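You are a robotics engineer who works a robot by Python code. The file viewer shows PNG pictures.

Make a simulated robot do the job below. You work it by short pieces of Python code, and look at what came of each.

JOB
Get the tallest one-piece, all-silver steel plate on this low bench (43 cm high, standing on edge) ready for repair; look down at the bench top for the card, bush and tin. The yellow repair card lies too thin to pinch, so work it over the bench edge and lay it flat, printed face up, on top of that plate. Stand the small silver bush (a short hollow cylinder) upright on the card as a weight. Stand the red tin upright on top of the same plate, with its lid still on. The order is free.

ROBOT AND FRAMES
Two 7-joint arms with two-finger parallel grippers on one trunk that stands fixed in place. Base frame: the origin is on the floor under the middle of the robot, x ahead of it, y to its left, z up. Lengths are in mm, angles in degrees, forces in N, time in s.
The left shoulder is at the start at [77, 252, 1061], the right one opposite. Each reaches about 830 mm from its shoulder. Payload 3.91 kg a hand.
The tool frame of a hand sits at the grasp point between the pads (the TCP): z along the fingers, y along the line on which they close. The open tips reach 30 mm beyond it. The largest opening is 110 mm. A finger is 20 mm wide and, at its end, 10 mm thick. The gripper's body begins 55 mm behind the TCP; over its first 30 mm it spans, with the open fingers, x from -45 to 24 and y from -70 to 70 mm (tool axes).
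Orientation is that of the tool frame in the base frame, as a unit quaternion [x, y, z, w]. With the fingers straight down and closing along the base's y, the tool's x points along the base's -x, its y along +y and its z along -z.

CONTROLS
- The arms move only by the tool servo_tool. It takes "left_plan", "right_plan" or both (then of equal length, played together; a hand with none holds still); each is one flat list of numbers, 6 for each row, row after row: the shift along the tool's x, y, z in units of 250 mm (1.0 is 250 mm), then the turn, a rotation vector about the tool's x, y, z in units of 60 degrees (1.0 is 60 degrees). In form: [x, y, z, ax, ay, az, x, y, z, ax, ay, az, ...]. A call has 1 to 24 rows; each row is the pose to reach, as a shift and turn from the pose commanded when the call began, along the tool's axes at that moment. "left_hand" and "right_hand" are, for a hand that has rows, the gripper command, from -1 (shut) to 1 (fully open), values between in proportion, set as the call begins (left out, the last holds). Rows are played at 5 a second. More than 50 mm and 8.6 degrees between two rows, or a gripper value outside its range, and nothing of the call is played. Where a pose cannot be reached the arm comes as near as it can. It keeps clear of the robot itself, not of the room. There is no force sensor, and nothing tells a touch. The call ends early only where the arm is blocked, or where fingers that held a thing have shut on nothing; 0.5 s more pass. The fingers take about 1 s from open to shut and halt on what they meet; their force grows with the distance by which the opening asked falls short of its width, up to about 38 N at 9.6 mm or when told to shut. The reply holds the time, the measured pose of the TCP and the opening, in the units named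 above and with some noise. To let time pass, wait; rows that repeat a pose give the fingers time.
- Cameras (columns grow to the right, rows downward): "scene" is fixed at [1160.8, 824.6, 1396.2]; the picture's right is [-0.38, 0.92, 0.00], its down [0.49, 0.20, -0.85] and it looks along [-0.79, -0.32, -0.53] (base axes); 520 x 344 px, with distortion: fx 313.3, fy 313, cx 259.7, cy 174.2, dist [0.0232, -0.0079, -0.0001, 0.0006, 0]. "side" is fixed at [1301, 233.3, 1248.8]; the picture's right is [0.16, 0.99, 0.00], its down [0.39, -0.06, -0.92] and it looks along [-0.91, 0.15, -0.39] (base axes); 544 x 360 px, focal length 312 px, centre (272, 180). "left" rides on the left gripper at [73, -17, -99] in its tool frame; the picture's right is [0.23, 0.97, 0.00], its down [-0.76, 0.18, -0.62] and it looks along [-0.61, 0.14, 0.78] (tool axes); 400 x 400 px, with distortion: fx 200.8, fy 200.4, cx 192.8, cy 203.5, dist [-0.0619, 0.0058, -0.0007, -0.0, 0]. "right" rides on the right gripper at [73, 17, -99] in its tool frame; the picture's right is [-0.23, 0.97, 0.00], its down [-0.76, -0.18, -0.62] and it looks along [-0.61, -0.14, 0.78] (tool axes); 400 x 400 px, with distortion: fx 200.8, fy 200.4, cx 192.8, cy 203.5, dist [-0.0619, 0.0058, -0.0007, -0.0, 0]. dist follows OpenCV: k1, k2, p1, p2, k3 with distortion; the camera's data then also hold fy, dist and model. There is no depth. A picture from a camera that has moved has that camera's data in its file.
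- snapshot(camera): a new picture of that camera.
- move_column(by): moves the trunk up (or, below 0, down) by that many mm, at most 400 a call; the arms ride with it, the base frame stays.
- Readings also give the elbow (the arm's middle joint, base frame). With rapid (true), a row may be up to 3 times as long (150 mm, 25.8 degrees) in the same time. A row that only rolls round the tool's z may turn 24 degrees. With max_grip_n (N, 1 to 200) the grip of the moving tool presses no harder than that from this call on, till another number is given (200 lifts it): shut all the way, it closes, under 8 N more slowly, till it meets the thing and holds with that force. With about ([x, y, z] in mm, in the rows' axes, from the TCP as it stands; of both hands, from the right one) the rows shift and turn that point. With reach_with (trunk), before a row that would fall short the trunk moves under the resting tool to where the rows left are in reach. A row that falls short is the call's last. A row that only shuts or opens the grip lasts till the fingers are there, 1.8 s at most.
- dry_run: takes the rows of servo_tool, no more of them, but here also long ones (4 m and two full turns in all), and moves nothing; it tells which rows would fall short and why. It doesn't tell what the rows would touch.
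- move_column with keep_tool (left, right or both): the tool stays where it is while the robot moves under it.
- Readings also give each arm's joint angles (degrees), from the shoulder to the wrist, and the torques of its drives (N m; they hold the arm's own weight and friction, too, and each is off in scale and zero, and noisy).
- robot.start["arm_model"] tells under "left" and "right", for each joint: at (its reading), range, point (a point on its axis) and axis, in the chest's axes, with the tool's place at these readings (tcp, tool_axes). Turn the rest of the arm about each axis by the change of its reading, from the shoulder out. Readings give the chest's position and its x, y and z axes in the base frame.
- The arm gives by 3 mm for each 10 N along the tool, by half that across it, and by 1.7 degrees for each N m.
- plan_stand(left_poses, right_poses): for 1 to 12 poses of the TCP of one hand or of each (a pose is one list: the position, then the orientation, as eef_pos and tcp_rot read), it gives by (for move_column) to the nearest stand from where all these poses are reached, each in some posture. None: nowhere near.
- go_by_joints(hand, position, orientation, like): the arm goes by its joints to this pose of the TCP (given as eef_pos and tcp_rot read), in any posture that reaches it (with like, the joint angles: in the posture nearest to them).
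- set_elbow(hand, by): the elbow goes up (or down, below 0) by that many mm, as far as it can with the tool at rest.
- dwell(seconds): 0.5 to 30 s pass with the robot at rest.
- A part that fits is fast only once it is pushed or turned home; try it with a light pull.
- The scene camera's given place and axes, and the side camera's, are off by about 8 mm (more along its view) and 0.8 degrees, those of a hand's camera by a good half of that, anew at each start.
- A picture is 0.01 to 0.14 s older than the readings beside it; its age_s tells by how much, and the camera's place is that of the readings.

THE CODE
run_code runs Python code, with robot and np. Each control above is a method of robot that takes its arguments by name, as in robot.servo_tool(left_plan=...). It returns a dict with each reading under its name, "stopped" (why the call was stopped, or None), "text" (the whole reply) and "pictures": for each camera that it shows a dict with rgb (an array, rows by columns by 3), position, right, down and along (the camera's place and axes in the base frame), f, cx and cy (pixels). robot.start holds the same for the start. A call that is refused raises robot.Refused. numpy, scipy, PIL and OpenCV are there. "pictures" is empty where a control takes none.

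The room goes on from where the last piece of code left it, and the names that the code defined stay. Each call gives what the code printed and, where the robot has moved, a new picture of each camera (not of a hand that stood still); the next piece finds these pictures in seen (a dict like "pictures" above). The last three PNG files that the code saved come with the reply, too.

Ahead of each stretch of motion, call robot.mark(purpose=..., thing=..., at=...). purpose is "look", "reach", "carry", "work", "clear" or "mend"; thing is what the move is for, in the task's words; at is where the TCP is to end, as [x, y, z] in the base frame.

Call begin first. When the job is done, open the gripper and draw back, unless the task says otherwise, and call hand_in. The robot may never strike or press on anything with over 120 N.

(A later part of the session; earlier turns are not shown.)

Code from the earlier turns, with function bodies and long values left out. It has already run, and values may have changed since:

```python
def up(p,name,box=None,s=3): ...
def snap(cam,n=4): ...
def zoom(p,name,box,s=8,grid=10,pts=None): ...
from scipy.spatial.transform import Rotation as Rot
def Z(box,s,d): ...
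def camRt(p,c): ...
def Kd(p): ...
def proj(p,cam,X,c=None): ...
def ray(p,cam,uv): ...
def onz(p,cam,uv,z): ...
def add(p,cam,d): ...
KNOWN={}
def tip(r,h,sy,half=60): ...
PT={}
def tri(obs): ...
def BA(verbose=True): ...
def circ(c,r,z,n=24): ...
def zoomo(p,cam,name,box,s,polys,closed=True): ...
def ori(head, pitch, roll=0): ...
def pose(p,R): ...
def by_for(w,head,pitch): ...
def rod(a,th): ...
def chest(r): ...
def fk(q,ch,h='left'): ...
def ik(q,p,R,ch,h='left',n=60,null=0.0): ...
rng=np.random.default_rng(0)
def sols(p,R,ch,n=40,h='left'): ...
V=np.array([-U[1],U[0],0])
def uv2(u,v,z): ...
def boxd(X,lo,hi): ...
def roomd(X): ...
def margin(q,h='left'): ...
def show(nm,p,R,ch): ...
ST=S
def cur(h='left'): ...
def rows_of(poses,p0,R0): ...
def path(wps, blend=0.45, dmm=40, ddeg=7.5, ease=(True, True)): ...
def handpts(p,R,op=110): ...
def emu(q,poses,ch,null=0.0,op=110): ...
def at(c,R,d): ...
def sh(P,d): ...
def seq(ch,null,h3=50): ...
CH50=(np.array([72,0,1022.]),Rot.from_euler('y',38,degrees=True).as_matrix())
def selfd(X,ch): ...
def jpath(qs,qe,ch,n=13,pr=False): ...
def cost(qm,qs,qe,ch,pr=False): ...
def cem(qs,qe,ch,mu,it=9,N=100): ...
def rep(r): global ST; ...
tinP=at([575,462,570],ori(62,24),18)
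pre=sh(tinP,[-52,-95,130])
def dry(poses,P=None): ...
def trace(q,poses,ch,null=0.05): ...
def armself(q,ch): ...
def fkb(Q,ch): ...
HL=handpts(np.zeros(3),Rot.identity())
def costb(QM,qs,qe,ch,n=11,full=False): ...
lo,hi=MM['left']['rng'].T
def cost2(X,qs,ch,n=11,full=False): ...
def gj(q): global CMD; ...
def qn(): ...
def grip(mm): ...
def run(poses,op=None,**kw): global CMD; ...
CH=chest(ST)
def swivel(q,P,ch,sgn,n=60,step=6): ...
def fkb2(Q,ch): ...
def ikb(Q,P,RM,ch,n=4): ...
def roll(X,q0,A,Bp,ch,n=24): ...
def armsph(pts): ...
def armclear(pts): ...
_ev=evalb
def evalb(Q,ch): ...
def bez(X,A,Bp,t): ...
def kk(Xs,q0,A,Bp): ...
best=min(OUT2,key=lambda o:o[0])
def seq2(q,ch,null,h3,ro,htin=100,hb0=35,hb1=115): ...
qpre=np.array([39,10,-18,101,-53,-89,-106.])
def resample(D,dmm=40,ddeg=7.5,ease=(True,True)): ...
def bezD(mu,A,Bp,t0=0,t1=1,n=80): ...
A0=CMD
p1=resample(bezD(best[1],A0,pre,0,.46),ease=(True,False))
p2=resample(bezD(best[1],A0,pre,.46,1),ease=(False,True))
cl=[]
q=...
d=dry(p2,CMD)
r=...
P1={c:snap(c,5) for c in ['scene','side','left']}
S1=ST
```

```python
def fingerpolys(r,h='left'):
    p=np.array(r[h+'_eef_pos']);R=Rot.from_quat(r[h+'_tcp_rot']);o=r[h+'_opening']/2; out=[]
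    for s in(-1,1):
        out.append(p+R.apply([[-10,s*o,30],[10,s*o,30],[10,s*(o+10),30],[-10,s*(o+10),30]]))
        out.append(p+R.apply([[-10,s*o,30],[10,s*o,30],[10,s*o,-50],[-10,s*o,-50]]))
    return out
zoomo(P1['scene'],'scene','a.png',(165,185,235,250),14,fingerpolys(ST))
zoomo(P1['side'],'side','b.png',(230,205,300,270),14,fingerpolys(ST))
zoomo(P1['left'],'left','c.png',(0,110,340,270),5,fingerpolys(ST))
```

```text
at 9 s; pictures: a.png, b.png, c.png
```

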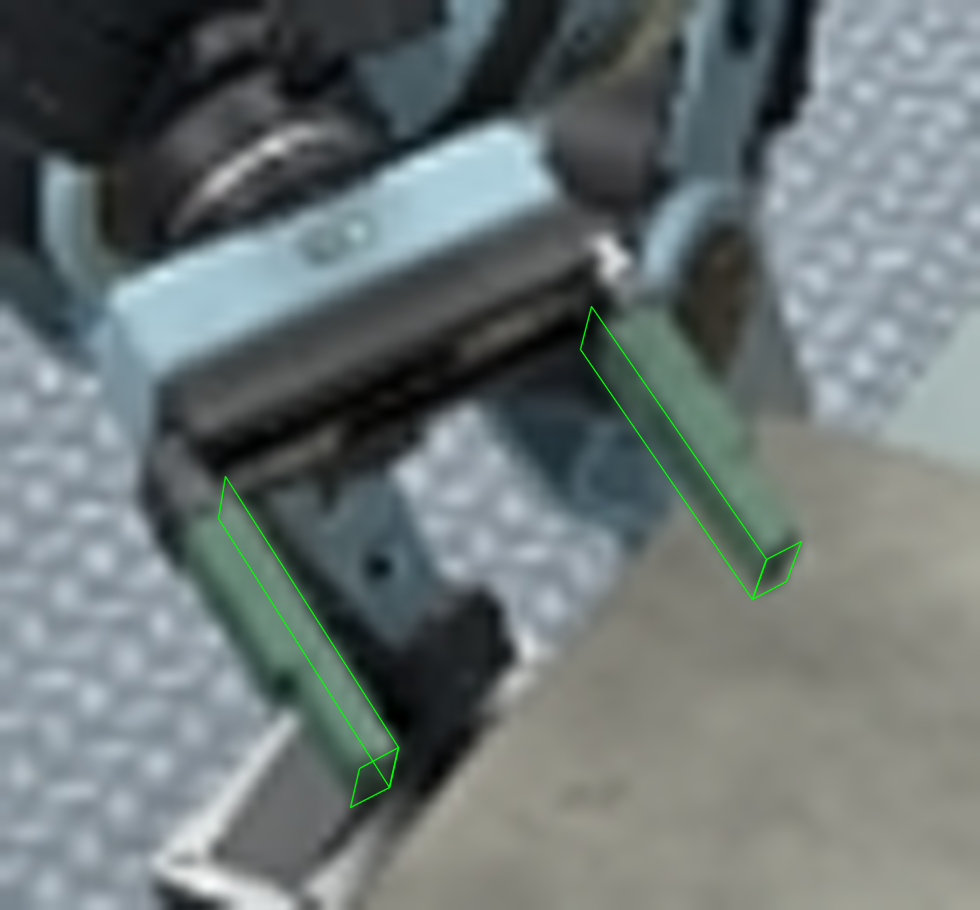

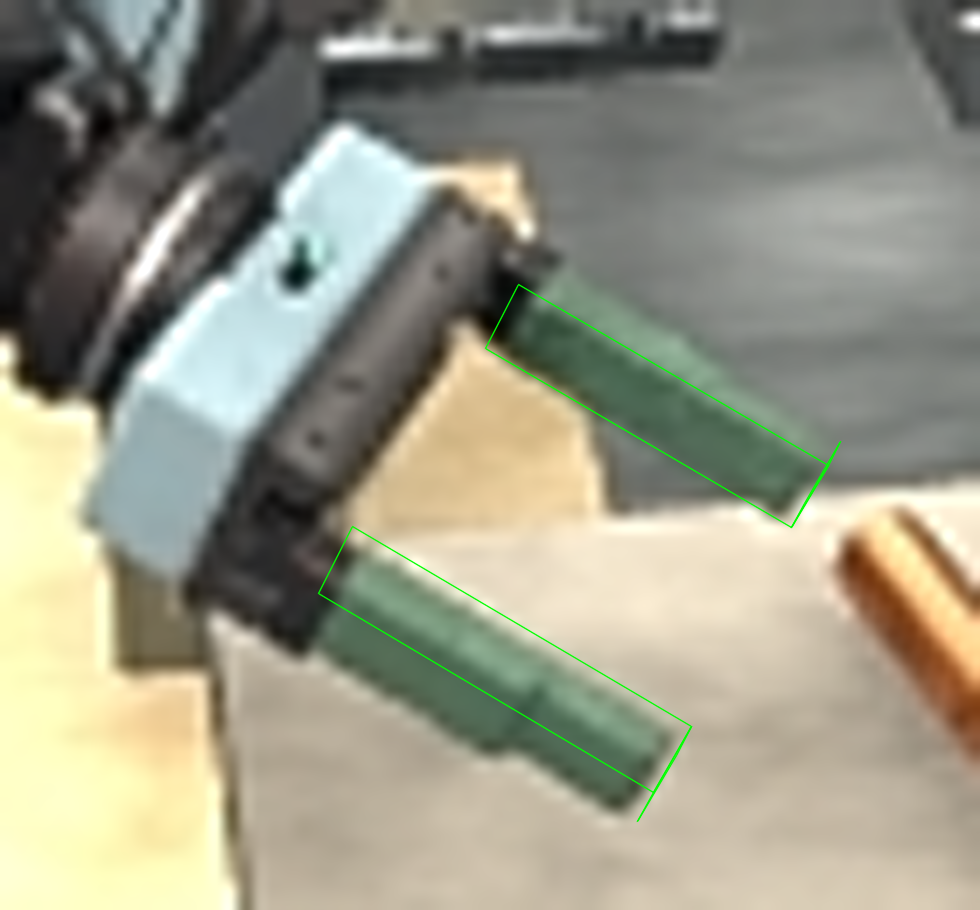

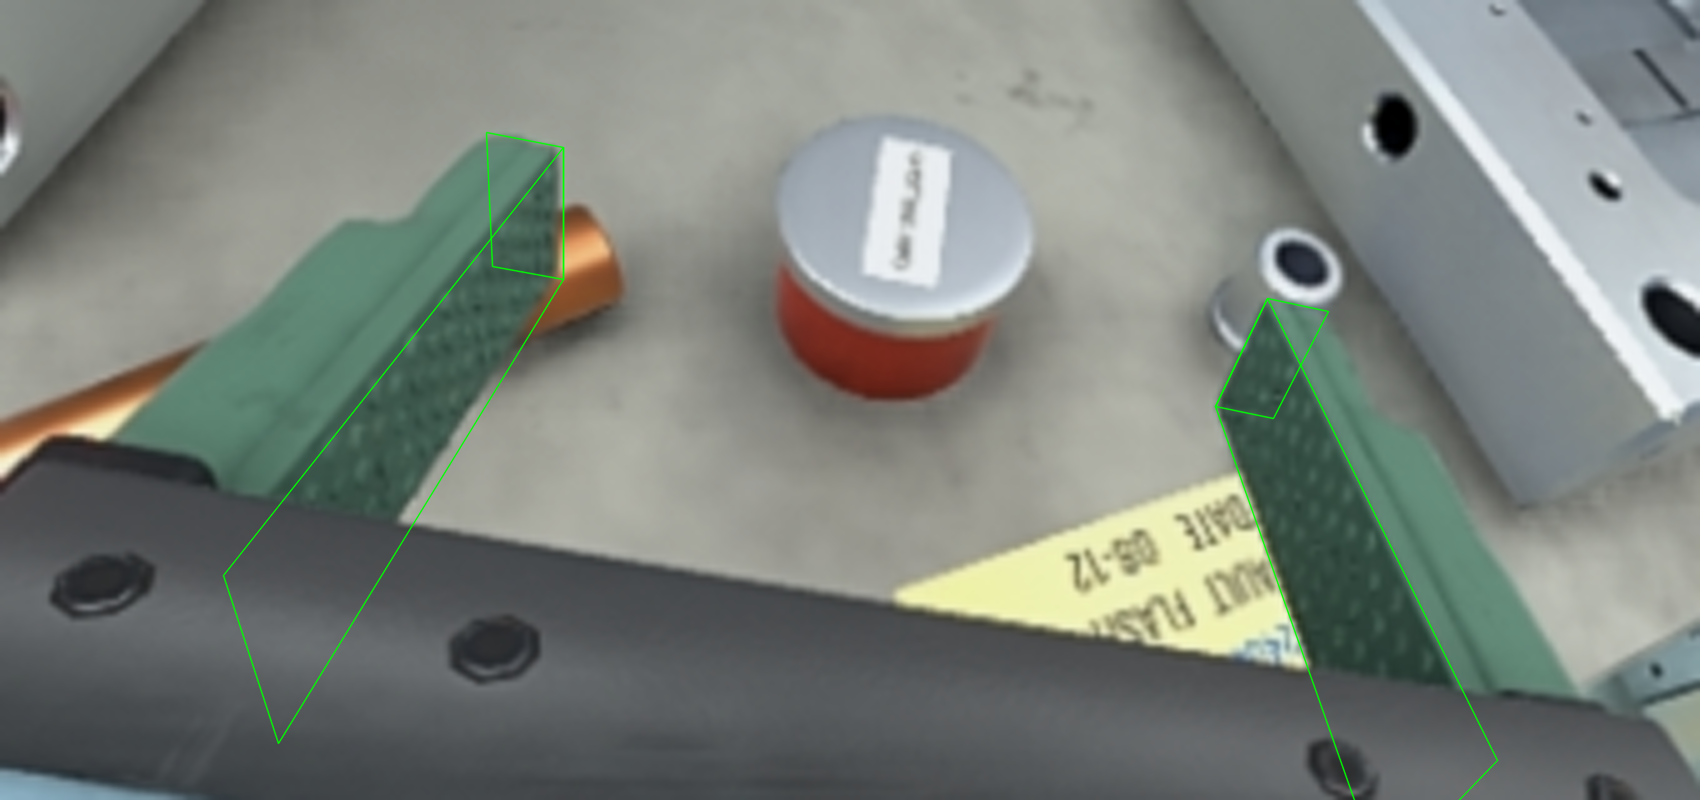

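```python
L=P1['left']
add(L,'left',Z((140,120),8,dict(tin=(330,258),bush=(962,345),B=(308,864))))
add(L,'left',Z((225,60),7,dict(o1=(779,794),o2=(288,168),a=(673,608),b=(420,290),c=(643,515),d=(521,362))))
add(L,'left',Z((0,0),6,dict(f4=(476,303))))
def tp(r,v): return np.array(r['left_eef_pos'])+Rot.from_quat(r['left_tcp_rot']).apply(v)
KNOWN.update(k1=tp(S1,[10,-50,30]),k2=tp(S1,[-10,-50,30]),k3=tp(S1,[10,50,30]),k4=tp(S1,[-10,50,30]),k5=tp(S1,[0,-55,30]),k6=tp(S1,[0,55,30]))
add(L,'left',Z((0,0),6,dict(k1=(667,836),k2=(669,988))))
add(L,'left',Z((140,120),8,dict(k3=(908,400),k4=(828,574))))
add(P1['scene'],'scene',Z((165,185),14,dict(k5=(775,566),k6=(374,776))))
add(P1['side'],'side',Z((230,205),14,dict(k5=(807,480),k6=(650,773))))
BA()
for i in range(4):
    r=robot.snapshot(camera='left'); print(r['text'][:200],r['pictures']['left']['position'])
```

```text
scene [-0.47, -0.79, -23.15, -0.36, 0.15, -0.01]
side [0.51, -5.98, 1.57, 0.08, -0.84, 0.13]
left [5.62, 2.98, 1.77, -0.38, 0.65, -0.05]
right [-0.49, 1.04, 1.03, -0.48, 0.08, -0.23]
A [548.6 298.1 551. ] [1.  0.8 1. ]
B [548.4 374.6 551. ] [0.6 0.5 0.9]
C [676.1 377.2 551. ] [1.  0.8 0.9]
D [677.8 300.1 550.9] [1.1 0.9 1. ]
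T1 [327.  535.6 976.7] [0.7 0.7 0.7]
T2 [231.5 604.3 976.9] [0.7 0.8 0.8]
T3 [400.3 846.  976.8] [1.2 1.  0.7]
T4 [497.5 778.4 976.7] [1.9 1.  0.8]
a [800.4 410.1 620.6] [0.9 0.7 0.6]
b [799.5 518.8 620.4] [0.8 0.7 0.6]
bc [276.7 273.1 550.8] [1. 1. 1.]
bush [703.5 425.6 585.5] [0.8 0.6 0.8]
c [814.8 437.6 620.5] [0.9 0.7 0.6]
d [814.9 490.9 620.4] [0.9 0.7 0.6]
f1 [347.2 560.6 945.5] [2.5 1.  1.2]
f2 [481.4 752.3 945.5] [2.1 1.  1.1]
f3 [350.5 561.4 581.7] [1.2 1.1 1.3]
f4 [484.7 750.2 581.2] [1.  1.4 1.2]
f5 [354.8 568.6 864.8] [2.9 1.1 1.8]
f6 [477.1 743.3 865.8] [2.3 1.1 1.6]
f7 [356.8 568.7 664.8] [1.2 1.1 1.4]
f8 [476.8 743.  663.1] [2.5 1.2 2.3]
h1 [279.3 605.8 978.6] [0.7 0.8 0.7]
h2 [347.1 703.8 978.7] [0.9 0.9 0.7]
h3 [416.5 802.5 978.7] [1.1 0.9 0.7]
o1 [791.2 359.5 620.5] [0.9 0.7 0.6]
o2 [789.3 569.2 620. ] [0.9 0.8 0.6]
p1 [763.9 332.6 620.2] [1.1 0.9 1.4]
p2 [762.  595.6 617.6] [1.  0.9 1.2]
tin [578.6 463.3 597.5] [0.6 0.7 0.9]
rms 0.5814039389018805
big side T2 [-3.1  1.4]
big left f4 [-1.1 -2.4]
big left k2 [0.4 2.8]
taken [472.7 307.1 813.3]
taken [472.7 307.1 813.3]
taken [472.7 307.1 813.3]
taken [472.7 307.1 813.3]
at 9 s; pictures: none, as the robot has not moved
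```

```python
T1=PT['T1'].copy(); U=(PT['T4']-PT['T1']+PT['T3']-PT['T2']); U[2]=0; U/=np.linalg.norm(U); V=np.array([-U[1],U[0],0]); print(U,np.degrees(np.arctan2(U[1],U[0])))
t=PT['tin'];b=PT['bush']
zoomo(L,'left','a.png',(100,120,285,250),7,[circ(t,37,597.5),circ(t,37,589.5),circ(t,35,551),circ(b,15,585.5),circ(b,18,551),circ(b,18,556)])
for uv in Z((0,0),6,dict(a=(697,905),b=(748,1012))).values(): print('rod end',onz(L,'left',uv,563))
tinP=at([t[0],t[1],571],ori(62,24),18)
CH=chest(ST)
ap=path([CMD,(tinP[0]+np.array([-24,-45,32]),tinP[1]),tinP],dmm=30)
q,s=emu(qn(),ap,CH,0.03); print(s)
for hd in (120,130,140):
  for via in ([580,480,1080],[600,520,1080],[620,480,1080]):
    tinT=at(uv2(225,59,1000),ori(hd,24),18)
    ps=path([tinP,sh(tinP,[0,0,130]),(np.array(via),ori(hd-25,24)),sh(tinT,[0,0,45])],dmm=45)
    print(hd,via,emu(q,ps,CH,0.03)[1],dry(ap+ps,CMD), round(min(roomd(P_[0]+P_[1].apply([0,0,18])+circ([0,0],37,-20)).min() for P_ in ps[4:])))
```

```text
[0.6 0.8 0. ] 54.99459593211226
rod end [499.1 513.3 563. ]
rod end [503.1 479.  563. ]
q [ 49.  13. -14.  62. -53. -65. -86.] elbow [198. 319. 755.] margin 29 armclr 51 bodyclr 10 err 0.3 n 8
120 [580, 480, 1080] q [  87.   36.   16.   74.  -62. -105. -134.] elbow [307. 457. 930.] margin 1 armclr -5 bodyclr 31 err 0.2 n 19 every row is in reach 45
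120 [600, 520, 1080] q [  86.   40.   12.   74.  -56. -109. -132.] elbow [295. 472. 933.] margin 2 armclr -21 bodyclr 31 err 0.2 n 19 every row is in reach 45
120 [620, 480, 1080] q [  86.   40.   12.   74.  -57. -108. -132.] elbow [297. 470. 933.] margin 1 armclr -19 bodyclr 32 err 0.2 n 19 every row is in reach 45
130 [580, 480, 1080] q [  95.   34.   18.   62.  -73. -105. -126.] elbow [330. 446. 959.] margin 1 armclr 12 bodyclr 31 err 0.3 n 19 every row is in reach 45
130 [600, 520, 1080] q [  93.   38.   12.   62.  -67. -109. -125.] elbow [319. 460. 959.] margin 1 armclr -4 bodyclr 31 err 0.2 n 19 every row is in reach 45
130 [620, 480, 1080] q [  94.   37.   14.   62.  -69. -108. -126.] elbow [322. 456. 959.] margin 0 armclr 1 bodyclr 32 err 0.2 n 19 every row is in reach 45
140 [580, 480, 1080] q [ 104.   33.   22.   46.  -85. -107. -116.] elbow [ 346.  442. 1001.] margin 1 armclr 31 bodyclr 31 err 0.1 n 19 every row is in reach 45
140 [600, 520, 1080] q [ 103.   35.   16.   46.  -78. -110. -116.] elbow [339. 452. 999.] margin 1 armclr 19 bodyclr 31 err 0.3 n 19 every row is in reach 45
140 [620, 480, 1080] q [ 104.   34.   19.   46.  -81. -108. -116.] elbow [ 342.  447. 1000.] margin 0 armclr 25 bodyclr 32 err 0.4 n 19 every row is in reach 45
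at 9 s; pictures: scene, side, a.png
```

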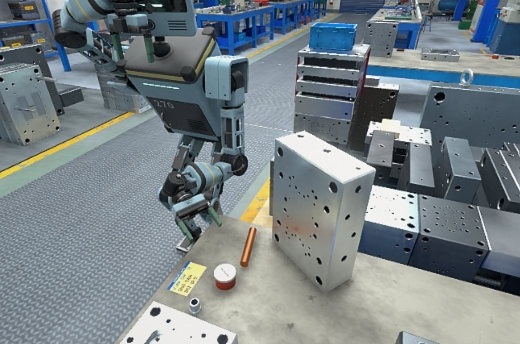

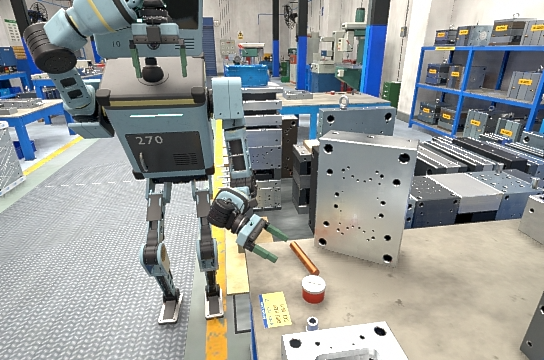

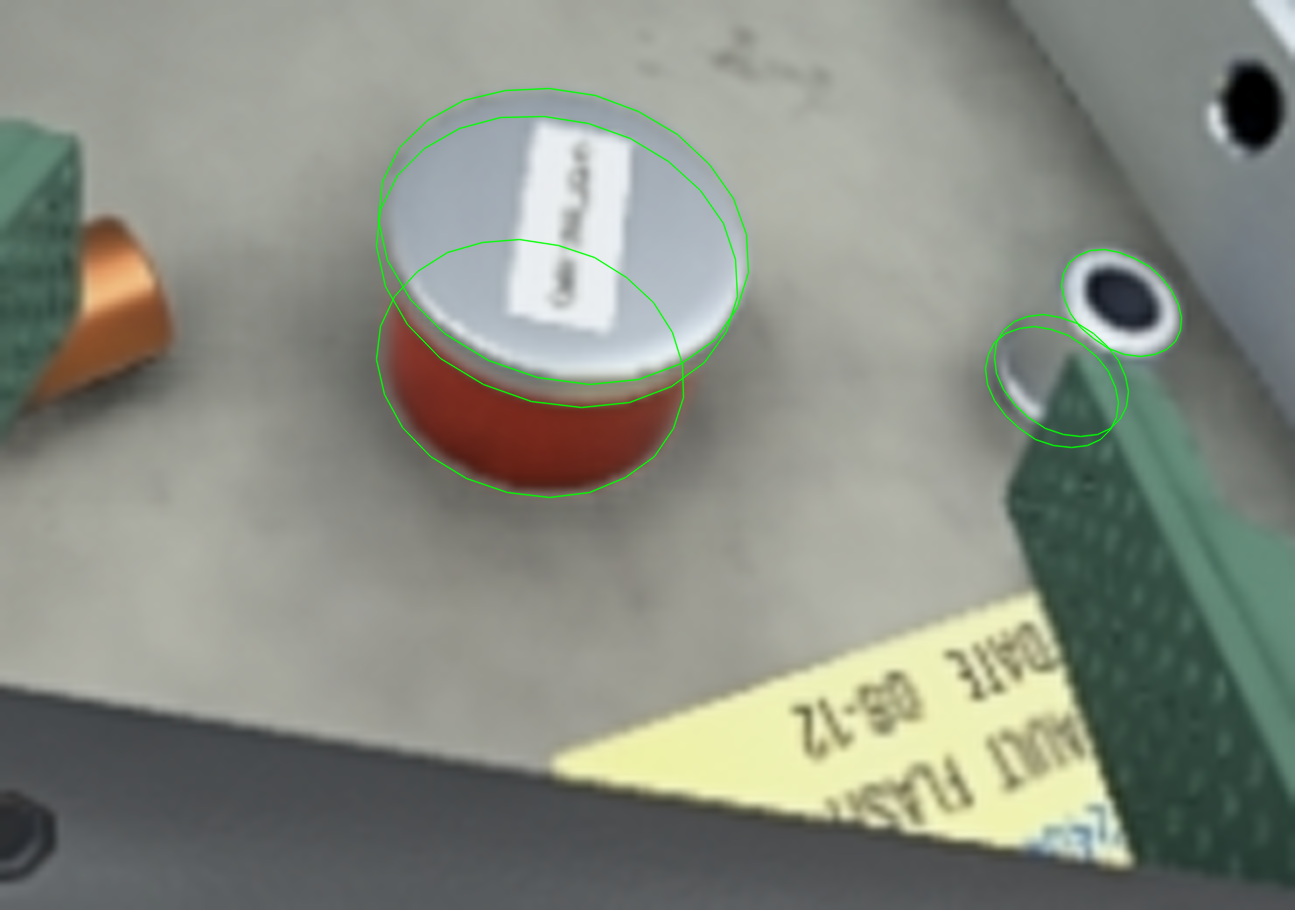

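```python
def orib(h,p,r): return Rot.from_euler('ZYZ',np.c_[h,90+p,180+r],degrees=True)
assert (orib(np.array([62.]),np.array([24.]),np.array([10.]))[0].inv()*ori(62,24,10)).magnitude()<1e-6
def bez6(X,A,Bp,t):
    Y=(1-t)**3*A+3*t*(1-t)**2*X[:,:6]+3*t*t*(1-t)*X[:,6:12]+t**3*Bp
    return Y[:,:3],orib(Y[:,3],Y[:,4],Y[:,5])
def opt_path(q0,A,Bp,obj,sd,mu=None,objclr=25,armclr=45,it=18,ch=None,sdB=np.zeros(6),extra=None):
    ch=ch or chest(ST); A=np.array(A,float);Bp=np.array(Bp,float)
    mu=np.r_[(np.r_[A+(Bp-A)/3,A+(Bp-A)*2/3] if mu is None else np.array(mu,float)),Bp]; sd=np.r_[sd,sdB].astype(float); fl=(sd>0)*.5
    def ev(X):
        Q=np.repeat(q0[None],len(X),0); C=[];SC=[];M=[];O=[];Ln=0;An=0; lp,lR=bez6(X,A,X[:,12:],0)
        for t in np.linspace(0,1,25)[1:]:
            P,R=bez6(X,A,X[:,12:],t); Rm=R.as_matrix(); Q=ikb(Q,P,Rm,ch,3); _,_,sc=_ev(Q,ch); C.append(armclear(fkb(Q,ch)[2]));SC.append(sc);M.append(np.minimum(Q-lo,hi-Q).min(1))
            H=P[:,None]+np.einsum('nij,kj->nki',Rm,np.r_[HL[4:],obj]); Hf=H.reshape(-1,3); d=roomd(Hf)
            if extra: d=np.minimum(d,extra(Hf))
            d=d.reshape(len(X),-1).min(1)
            need=np.minimum(objclr,0.5*np.minimum(np.linalg.norm(P-A[:3],axis=1),np.linalg.norm(P-X[:,12:15],axis=1)+20)-3); O.append(d-need)
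            Ln=Ln+np.linalg.norm(P-lp,axis=1); An=An+np.degrees((lR.inv()*R).magnitude()); lp=P;lR=R
        c,sc,m,o=[np.min(v,0) for v in(C,SC,M,O)]
        return Ln+2*An+20*np.maximum(0,armclr-c)+10*np.maximum(0,40-sc)+40*np.maximum(0,6-m)+30*np.maximum(0,-o),Q,np.c_[c,sc,m,o,Ln,An]
    for k in range(it):
        Y=mu+sd*rng.standard_normal((200,18)); kc,_,_=ev(Y); i=np.argsort(kc)[:20]; mu=Y[i].mean(0); sd=Y[i].std(0)*1.1+fl
    kc,Q,I=ev(mu[None]); print('cost',np.round(kc),'ctrl',np.round(mu),'q',np.round(Q[0]),'arm,self,margin,obj,len,turn',np.round(I[0]))
    return [(lambda a:(a[0][0],a[1][0]))(bez6(mu[None],A,mu[None,12:],t)) for t in np.linspace(0,1,100)]
tinobj=tinP[1].inv().apply(np.r_[circ([0,0],35,-20,8)])+[0,0,18]
for hd in (110,125,138):
    tinT=at(uv2(225,59,1000),ori(hd,24),18)
    A=np.r_[tinP[0],62,24,0];Bp=np.r_[tinT[0]+[0,0,35],hd,24,0]
    D=opt_path(q,A,Bp,tinobj,[50,50,60,20,0,0]*2,mu=[570,450,850,62,24,0,560,600,1120,90,24,0])
    globals()['D%d'%hd]=D
```

```text
cost [2352.] ctrl [ 587.  209.  745.   85.   24.    0.  630.  482. 1091.   46.   24.    0.  413.  738. 1042.  110.   24.    0.] q [  79.   38.   18.   85.  -52. -104. -139.] arm,self,margin,obj,len,turn [-20.  23.  10.   8. 781.  48.]
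cost [2171.] ctrl [ 425.   53.  776.   77.   24.    0.  590.  469. 1055.   40.   24.    0.  417.  740. 1042.  125.   24.    0.] q [  89.   36.   16.   69.  -66. -106. -129.] arm,self,margin,obj,len,turn [ -1.  14.   6.   2. 859.  63.]
cost [2220.] ctrl [ 446.  191.  808.   97.   24.    0.  575.  542. 1059.   51.   24.    0.  420.  743. 1042.  138.   24.    0.] q [  99.   38.   11.   50.  -70. -112. -116.] arm,self,margin,obj,len,turn [  2.   5.   3.   4. 754.  76.]
at 9 s; pictures: none, as the robot has not moved
```

```python
for hd in (115,130):
  for via,hv in (([520,450,1060],115),([520,450,1060],125),([540,520,1060],130),([520,500,1060],135),([540,480,1060],122)):
    tinT=at(uv2(222,59,1000),ori(hd,24),18)
    ps=path([tinP,sh(tinP,[0,0,110]),(np.array(via),ori(hv,24),(.3,.5)),sh(tinT,[0,0,40])],dmm=45)
    print(hd,via,hv,emu(q,ps+[tinT],CH,0.0)[1],dry(ap+ps,CMD)[:150], round(min(roomd(P_[0]+P_[1].apply([0,0,18])+circ([0,0],37,-20)).min() for P_ in ps[4:])))
```

```text
115 [520, 450, 1060] 115 q [  82.   25.   31.   82.  -70.  -92. -139.] elbow [319. 408. 889.] margin 2 armclr 22 bodyclr 9 err 0.3 n 20 every row is in reach 40
115 [520, 450, 1060] 125 q [  84.   23.   33.   82.  -73.  -90. -140.] elbow [326. 399. 892.] margin 1 armclr 29 bodyclr 9 err 0.3 n 20 every row is in reach 40
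115 [540, 520, 1060] 130 q [  83.   24.   32.   82.  -72.  -91. -139.] elbow [323. 403. 891.] margin 2 armclr 26 bodyclr 9 err 0.1 n 19 every row is in reach 40
115 [520, 500, 1060] 135 q [  84.   22.   34.   82.  -75.  -89. -140.] elbow [330. 394. 893.] margin 1 armclr 32 bodyclr 9 err 0.1 n 19 every row is in reach 40
115 [540, 480, 1060] 122 q [  82.   25.   31.   82.  -71.  -92. -139.] elbow [320. 407. 890.] margin 2 armclr 23 bodyclr 9 err 0.3 n 19 every row is in reach 40
130 [520, 450, 1060] 115 q [  90.   28.   28.   65.  -80. -100. -125.] elbow [335. 420. 930.] margin 2 armclr 34 bodyclr 10 err 0.1 n 20 every row is in reach 40
130 [520, 450, 1060] 125 q [  92.   26.   31.   65.  -83.  -98. -125.] elbow [341. 413. 932.] margin 0 armclr 41 bodyclr 10 err 0.4 n 20 every row is in reach 40
130 [540, 520, 1060] 130 q [  91.   27.   30.   65.  -82.  -99. -125.] elbow [338. 417. 931.] margin 1 armclr 38 bodyclr 10 err 0.2 n 19 every row is in reach 40
130 [520, 500, 1060] 135 q [  93.   25.   33.   65.  -86.  -96. -125.] elbow [346. 407. 934.] margin 0 armclr 46 bodyclr 10 err 0.3 n 19 every row is in reach 40
130 [540, 480, 1060] 122 q [  91.   27.   29.   65.  -81.  -99. -125.] elbow [337. 419. 931.] margin 2 armclr 36 bodyclr 10 err 0.3 n 19 every row is in reach 40
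at 9 s; pictures: scene, side
```

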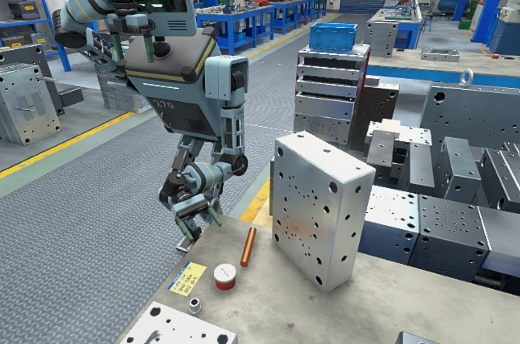

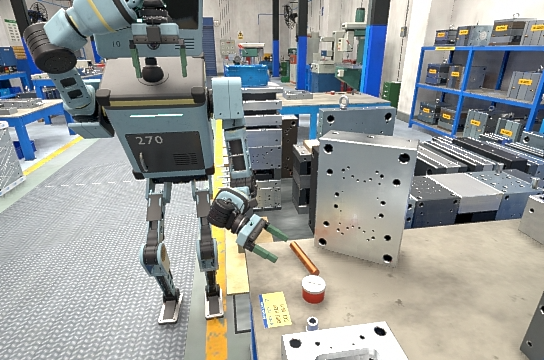

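```python
robot.mark(purpose='reach',thing='red tin',at=tinP[0].tolist())
r=run(ap,90)
P2={c:snap(c,4) for c in ['scene','side','left']}; S2=ST
print(P2['left']['position']-(cur()[0]+cur()[1].apply([73,-17,-99])))
tp_=[circ(t,35.5,597.5),circ(t,35.5,589.5),circ(t,33.5,551),circ(b,15,585.5)]
zoomo(P2['left'],'left','a.png',(0,0,400,280),3,tp_)
zoomo(P2['side'],'side','b.png',(255,245,345,335),10,fingerpolys(ST))
```

```text
stop: None | t 11.5 tcp [570.8 448.6 579.9] head 62.1 pitch 24.3 open 90.0 q [48.9, 12.7, -13.7, 62.5, -53.1, -64.9, -85.9] elbow [196.6, 318.2, 756.8] chest [60.6, 0.1, 1070.3] tq [11.42, 2.34, 2.49, 6.67, -0.74, -0.39, -0.07]
   err [-0.1 -0.2  1.6] [0.07, -0.3, -0.18]
[-0.2 -0.7 -2.7]
at 11 s; pictures: scene, left, side, a.png, b.png
```

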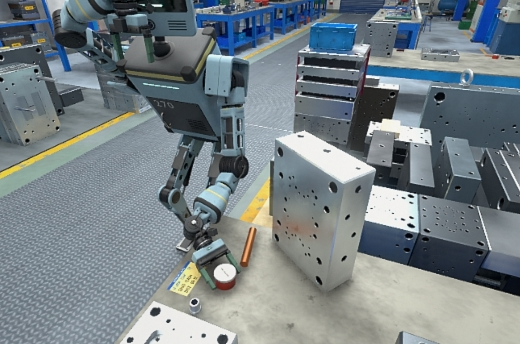

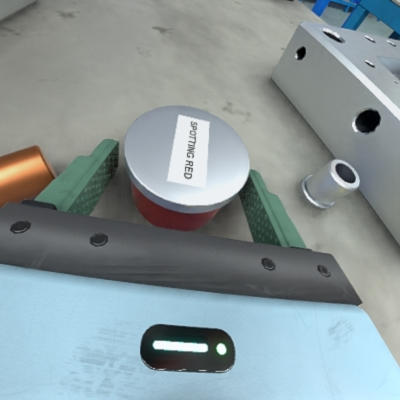

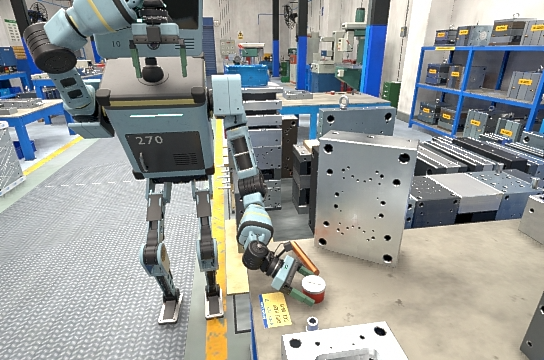

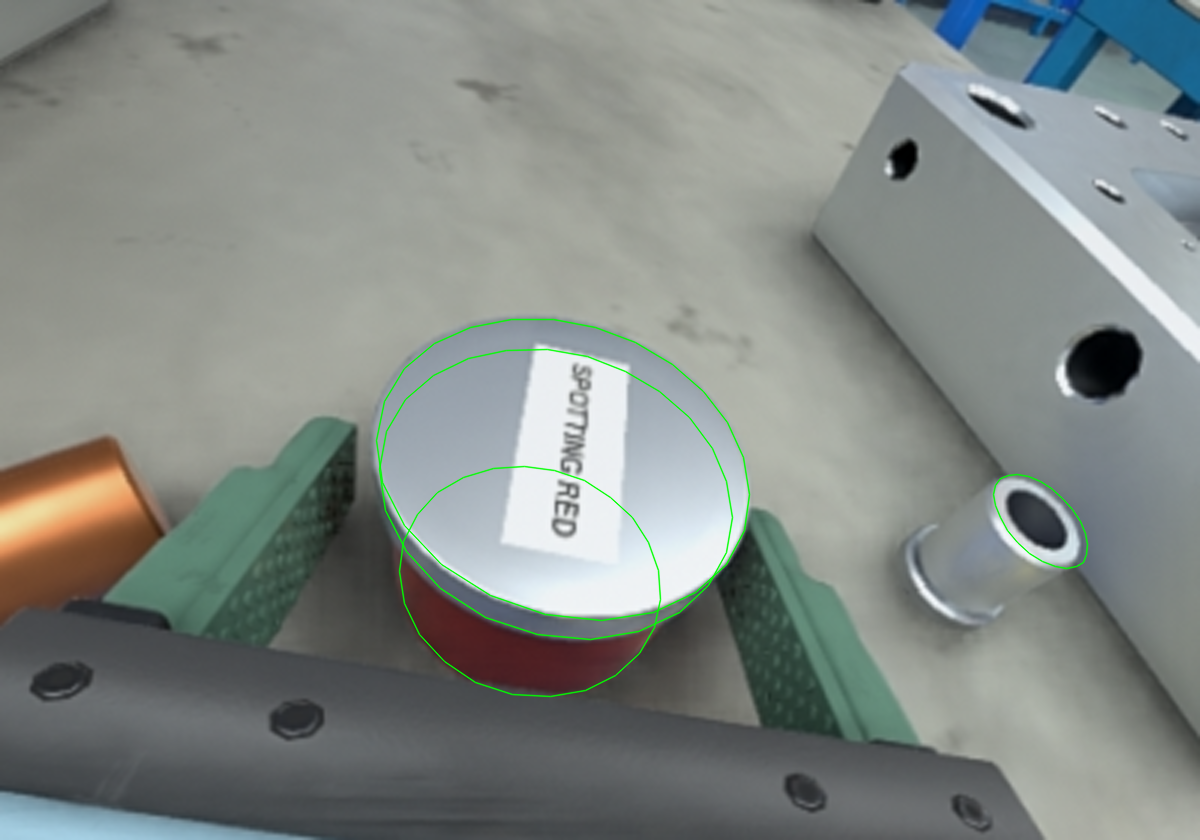

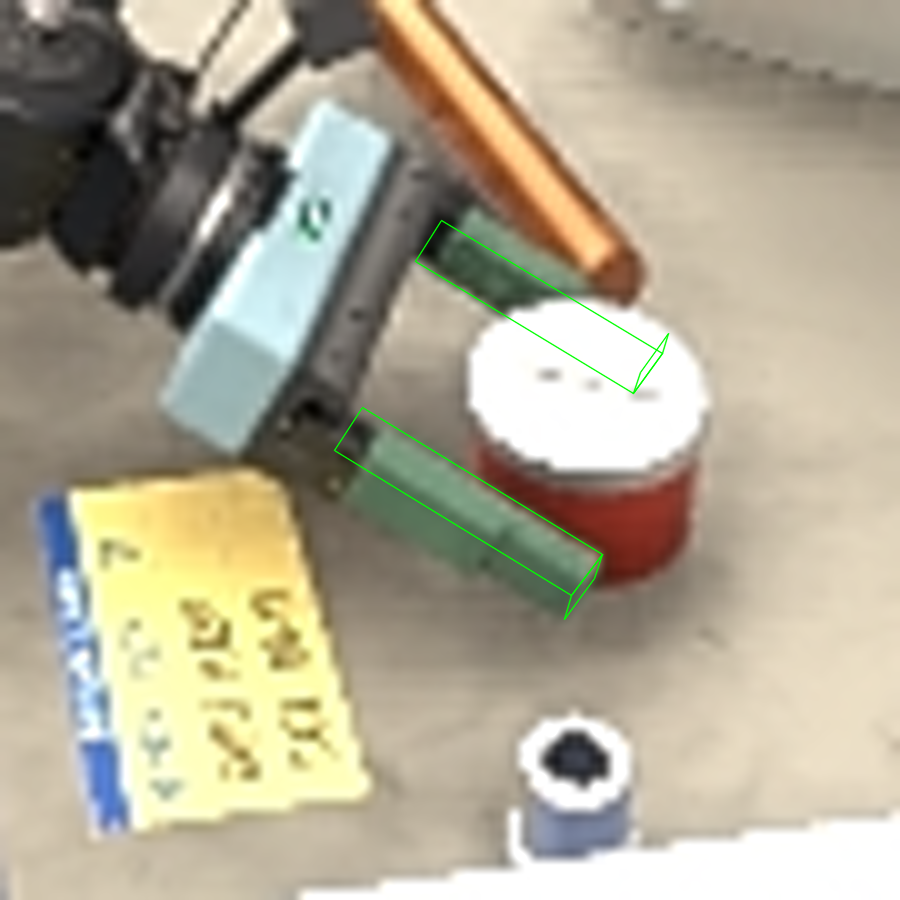

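```python
r=run([CMD],0,max_grip_n=22); Sg=ST
Pg=snap('left',3)
tinT=at(uv2(222,59,1000),ori(130,24),18)
ps=path([CMD,sh(CMD,[0,0,110]),(np.array([522,500,1062]),ori(133,24),(.3,.5)),sh(tinT,[0,0,40])],dmm=45)
print(emu(qn(),ps+[tinT],chest(ST),0.0)[1],dry(ps,CMD))
zoomo(Pg,'left','a.png',(0,0,400,280),3,tp_)
# probe the elbow the controller would choose: roll at the end until joint 7 stops
pr=[ps[i] for i in np.unique(np.round(np.linspace(0,len(ps)-1,14)).astype(int))]
print(len(pr),dry(pr+[(ps[-1][0],ps[-1][1]*Rot.from_euler('z',a,degrees=True)) for a in range(30,130,10)],CMD))
```

```text
stop: None | t 13.0 tcp [570.6 448.6 579.9] head 62.1 pitch 24.2 open 67.5 q [48.9, 12.7, -13.7, 62.6, -53.1, -64.9, -85.9] elbow [196.6, 318.2, 756.8] chest [60.5, 0.1, 1070.3] tq [11.82, 2.67, 2.34, 6.37, -0.81, -0.34, -0.02]
   err [-0.3 -0.2  1.6] [0.08, -0.25, -0.3]
q [  92.   25.   32.   65.  -85.  -97. -125.] elbow [344. 409. 933.] margin 0 armclr 44 bodyclr 10 err 0.3 n 19 every row is in reach
14 left hand would fall short: row 20, 21, 22, 23, 24 (row 20: joint 5, 7 at its end (1 is at the shoulder); short by 1.0 mm and 11.0 degrees; another posture of the arm reaches the last pose; with reach_with the robot looks for a place from which the rows are in reach)
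at 13 s; pictures: scene, left, side, a.png
```

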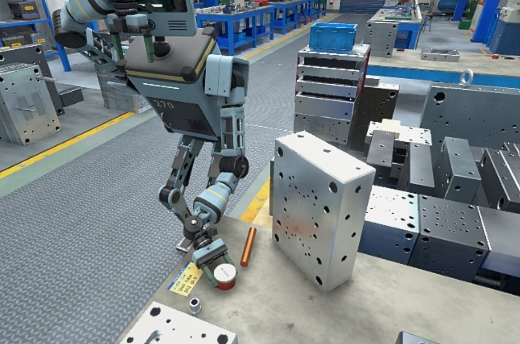

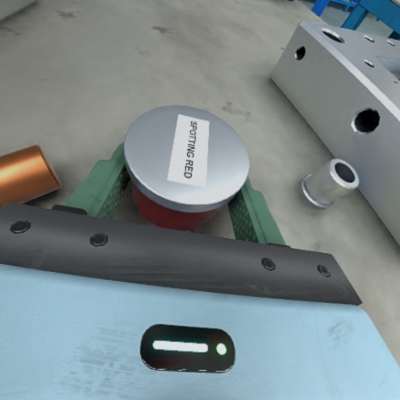

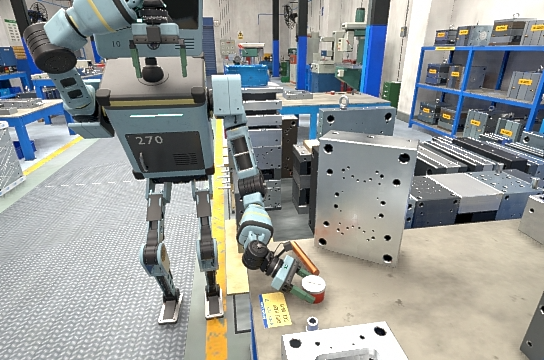

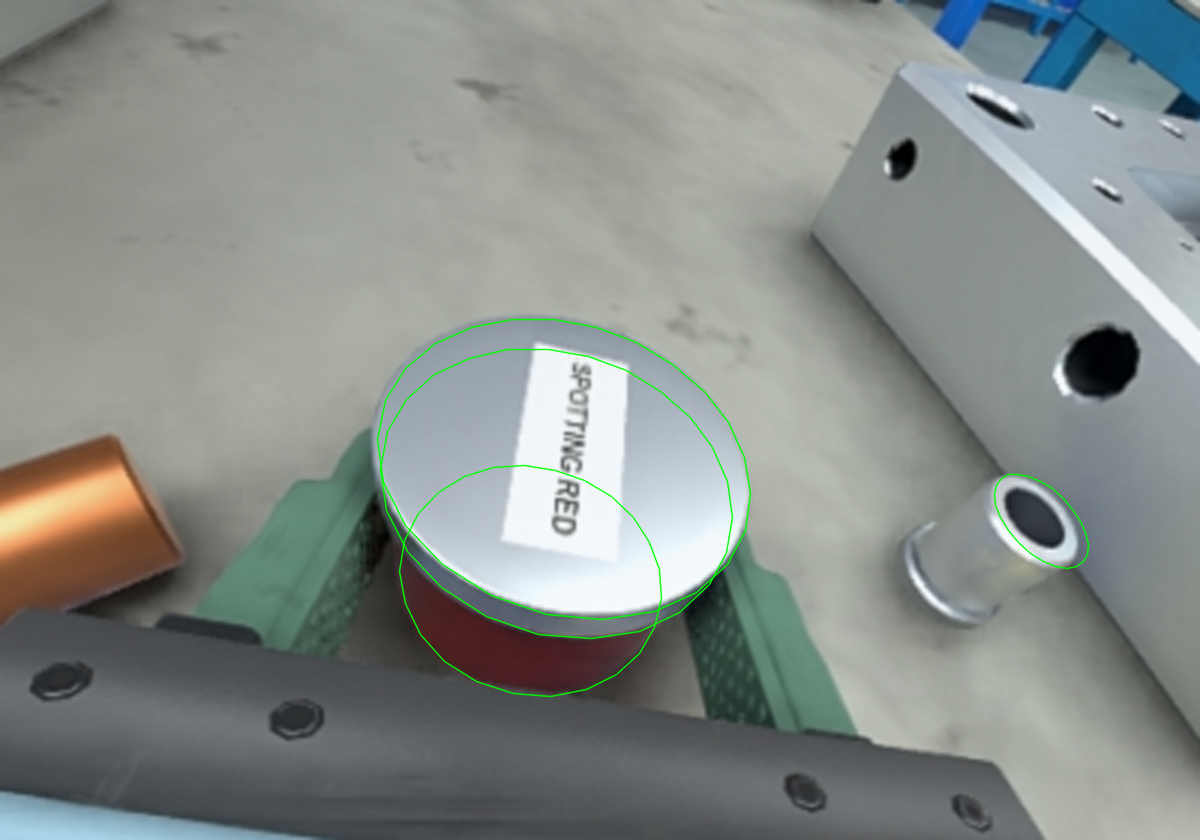

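```python
hov=sh(tinT,-V*40-U*10+np.array([0,0,45]))
ps=path([CMD,sh(CMD,[0,0,110]),(np.array([522,500,1062]),ori(133,24),(.3,.5)),hov],dmm=42)
print(emu(qn(),ps+[tinT],chest(ST),0.0)[1]); d=dry(ps,CMD); print(d); assert 'every' in d
robot.mark(purpose='carry',thing='red tin',at=tinT[0].tolist())
r=run(ps)
P3={c:snap(c,4) for c in ['scene','side','left']}; S3=ST
print(P3['left']['position']-(cur()[0]+cur()[1].apply([73,-17,-99])))
print(emu(qn(),path([CMD,tinT]),chest(ST),0.0)[1])
top=[[uv2(0,0,979),uv2(297,0,979),uv2(297,118,979),uv2(0,118,979)]]+[circ(PT[k],r_,979) for k,r_ in(('h1',10),('h2',10),('h3',6))]
zoomo(P3['left'],'left','a.png',(0,0,400,280),4,top)
zoomo(P3['side'],'side','b.png',(300,60,440,170),9,fingerpolys(ST))
zoomo(P3['scene'],'scene','c.png',(250,80,390,200),9,fingerpolys(ST))
```

```text
q [  93.   24.   34.   65.  -87.  -95. -125.] elbow [348. 404. 935.] margin 1 armclr 48 bodyclr 10 err 0.2 n 19
every row is in reach
stop: stopped in row 8 (left hand): the held thing left the tool; the commanded pose is now the measured one | t 14.9 tcp [550.1 471.3 843.9] head 91.2 pitch 24.2 open 42.4 q [63.5, 7.5, -0.4, 89.0, -61.6, -103.1, -117.5] elbow [274.1, 296.1, 792.7] chest [59.2, 0.7, 1071.2] tq [15.01, 1.61, 1.15, 6.0, -0.71, 0.2, -0.03]
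   err [ 106.5 -236.2 -208.4] [-35.44, -0.22, 15.88]
clock: 14.9
left_eef_pos: [550.1, 471.3, 843.9]
left_tcp_rot: [0.588, 0.6, 0.38, -0.388]
left_opening: 42.4
left_joint angles: [63.5, 7.5, -0.4, 89.0, -61.6, -103.1, -117.5]
left_joint torques: [15.01, 1.61, 1.15, 6.0, -0.71, 0.2, -0.03]
left_elbow: [274.1, 296.1, 792.7]
right_eef_pos: [359.5, 67.5, 1211.6]
right_tcp_rot: [0.0, 1.0, 0.0, 0.001]
right_opening: 109.9
right_joint angles: [156.9, -3.5, -67.5, 74.4, -58.8, 115.2, -88.0]
right_joint torques: [10.37, 4.41, 3.93, -2.02, 0.15, -0.09, -0.16]
right_elbow: [341.9, -205.6, 1254.9]
left joints allow a turn about the tool's z of: [60.0, -290.0]
trunk travel left (down, up): [-323.0, 191.0]
chest position: [59.2, 0.7, 1071.2]
chest axes: [[0.8449, -0.0002, -0.5349], [0.0, 1.0, -0.0002], [0.5349, 0.0002, 0.8449]]
stopped in row 8 (left hand): the held thing left the tool; the commanded pose is now the measured one
[ 0.9 -0.8 -1.9]
q [  87.   35.   16.   64.  -66. -108. -122.] elbow [310. 452. 929.] margin 5 armclr -1 bodyclr 10 err 0.0 n 11
code6:9: RuntimeWarning: invalid value encountered in cast
  cv2.polylines(im,[np.round(uv).astype(np.int32)],closed,(0,255,0),1,cv2.LINE_AA)
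at 15 s; pictures: scene, left, side, a.png, b.png, c.png
```

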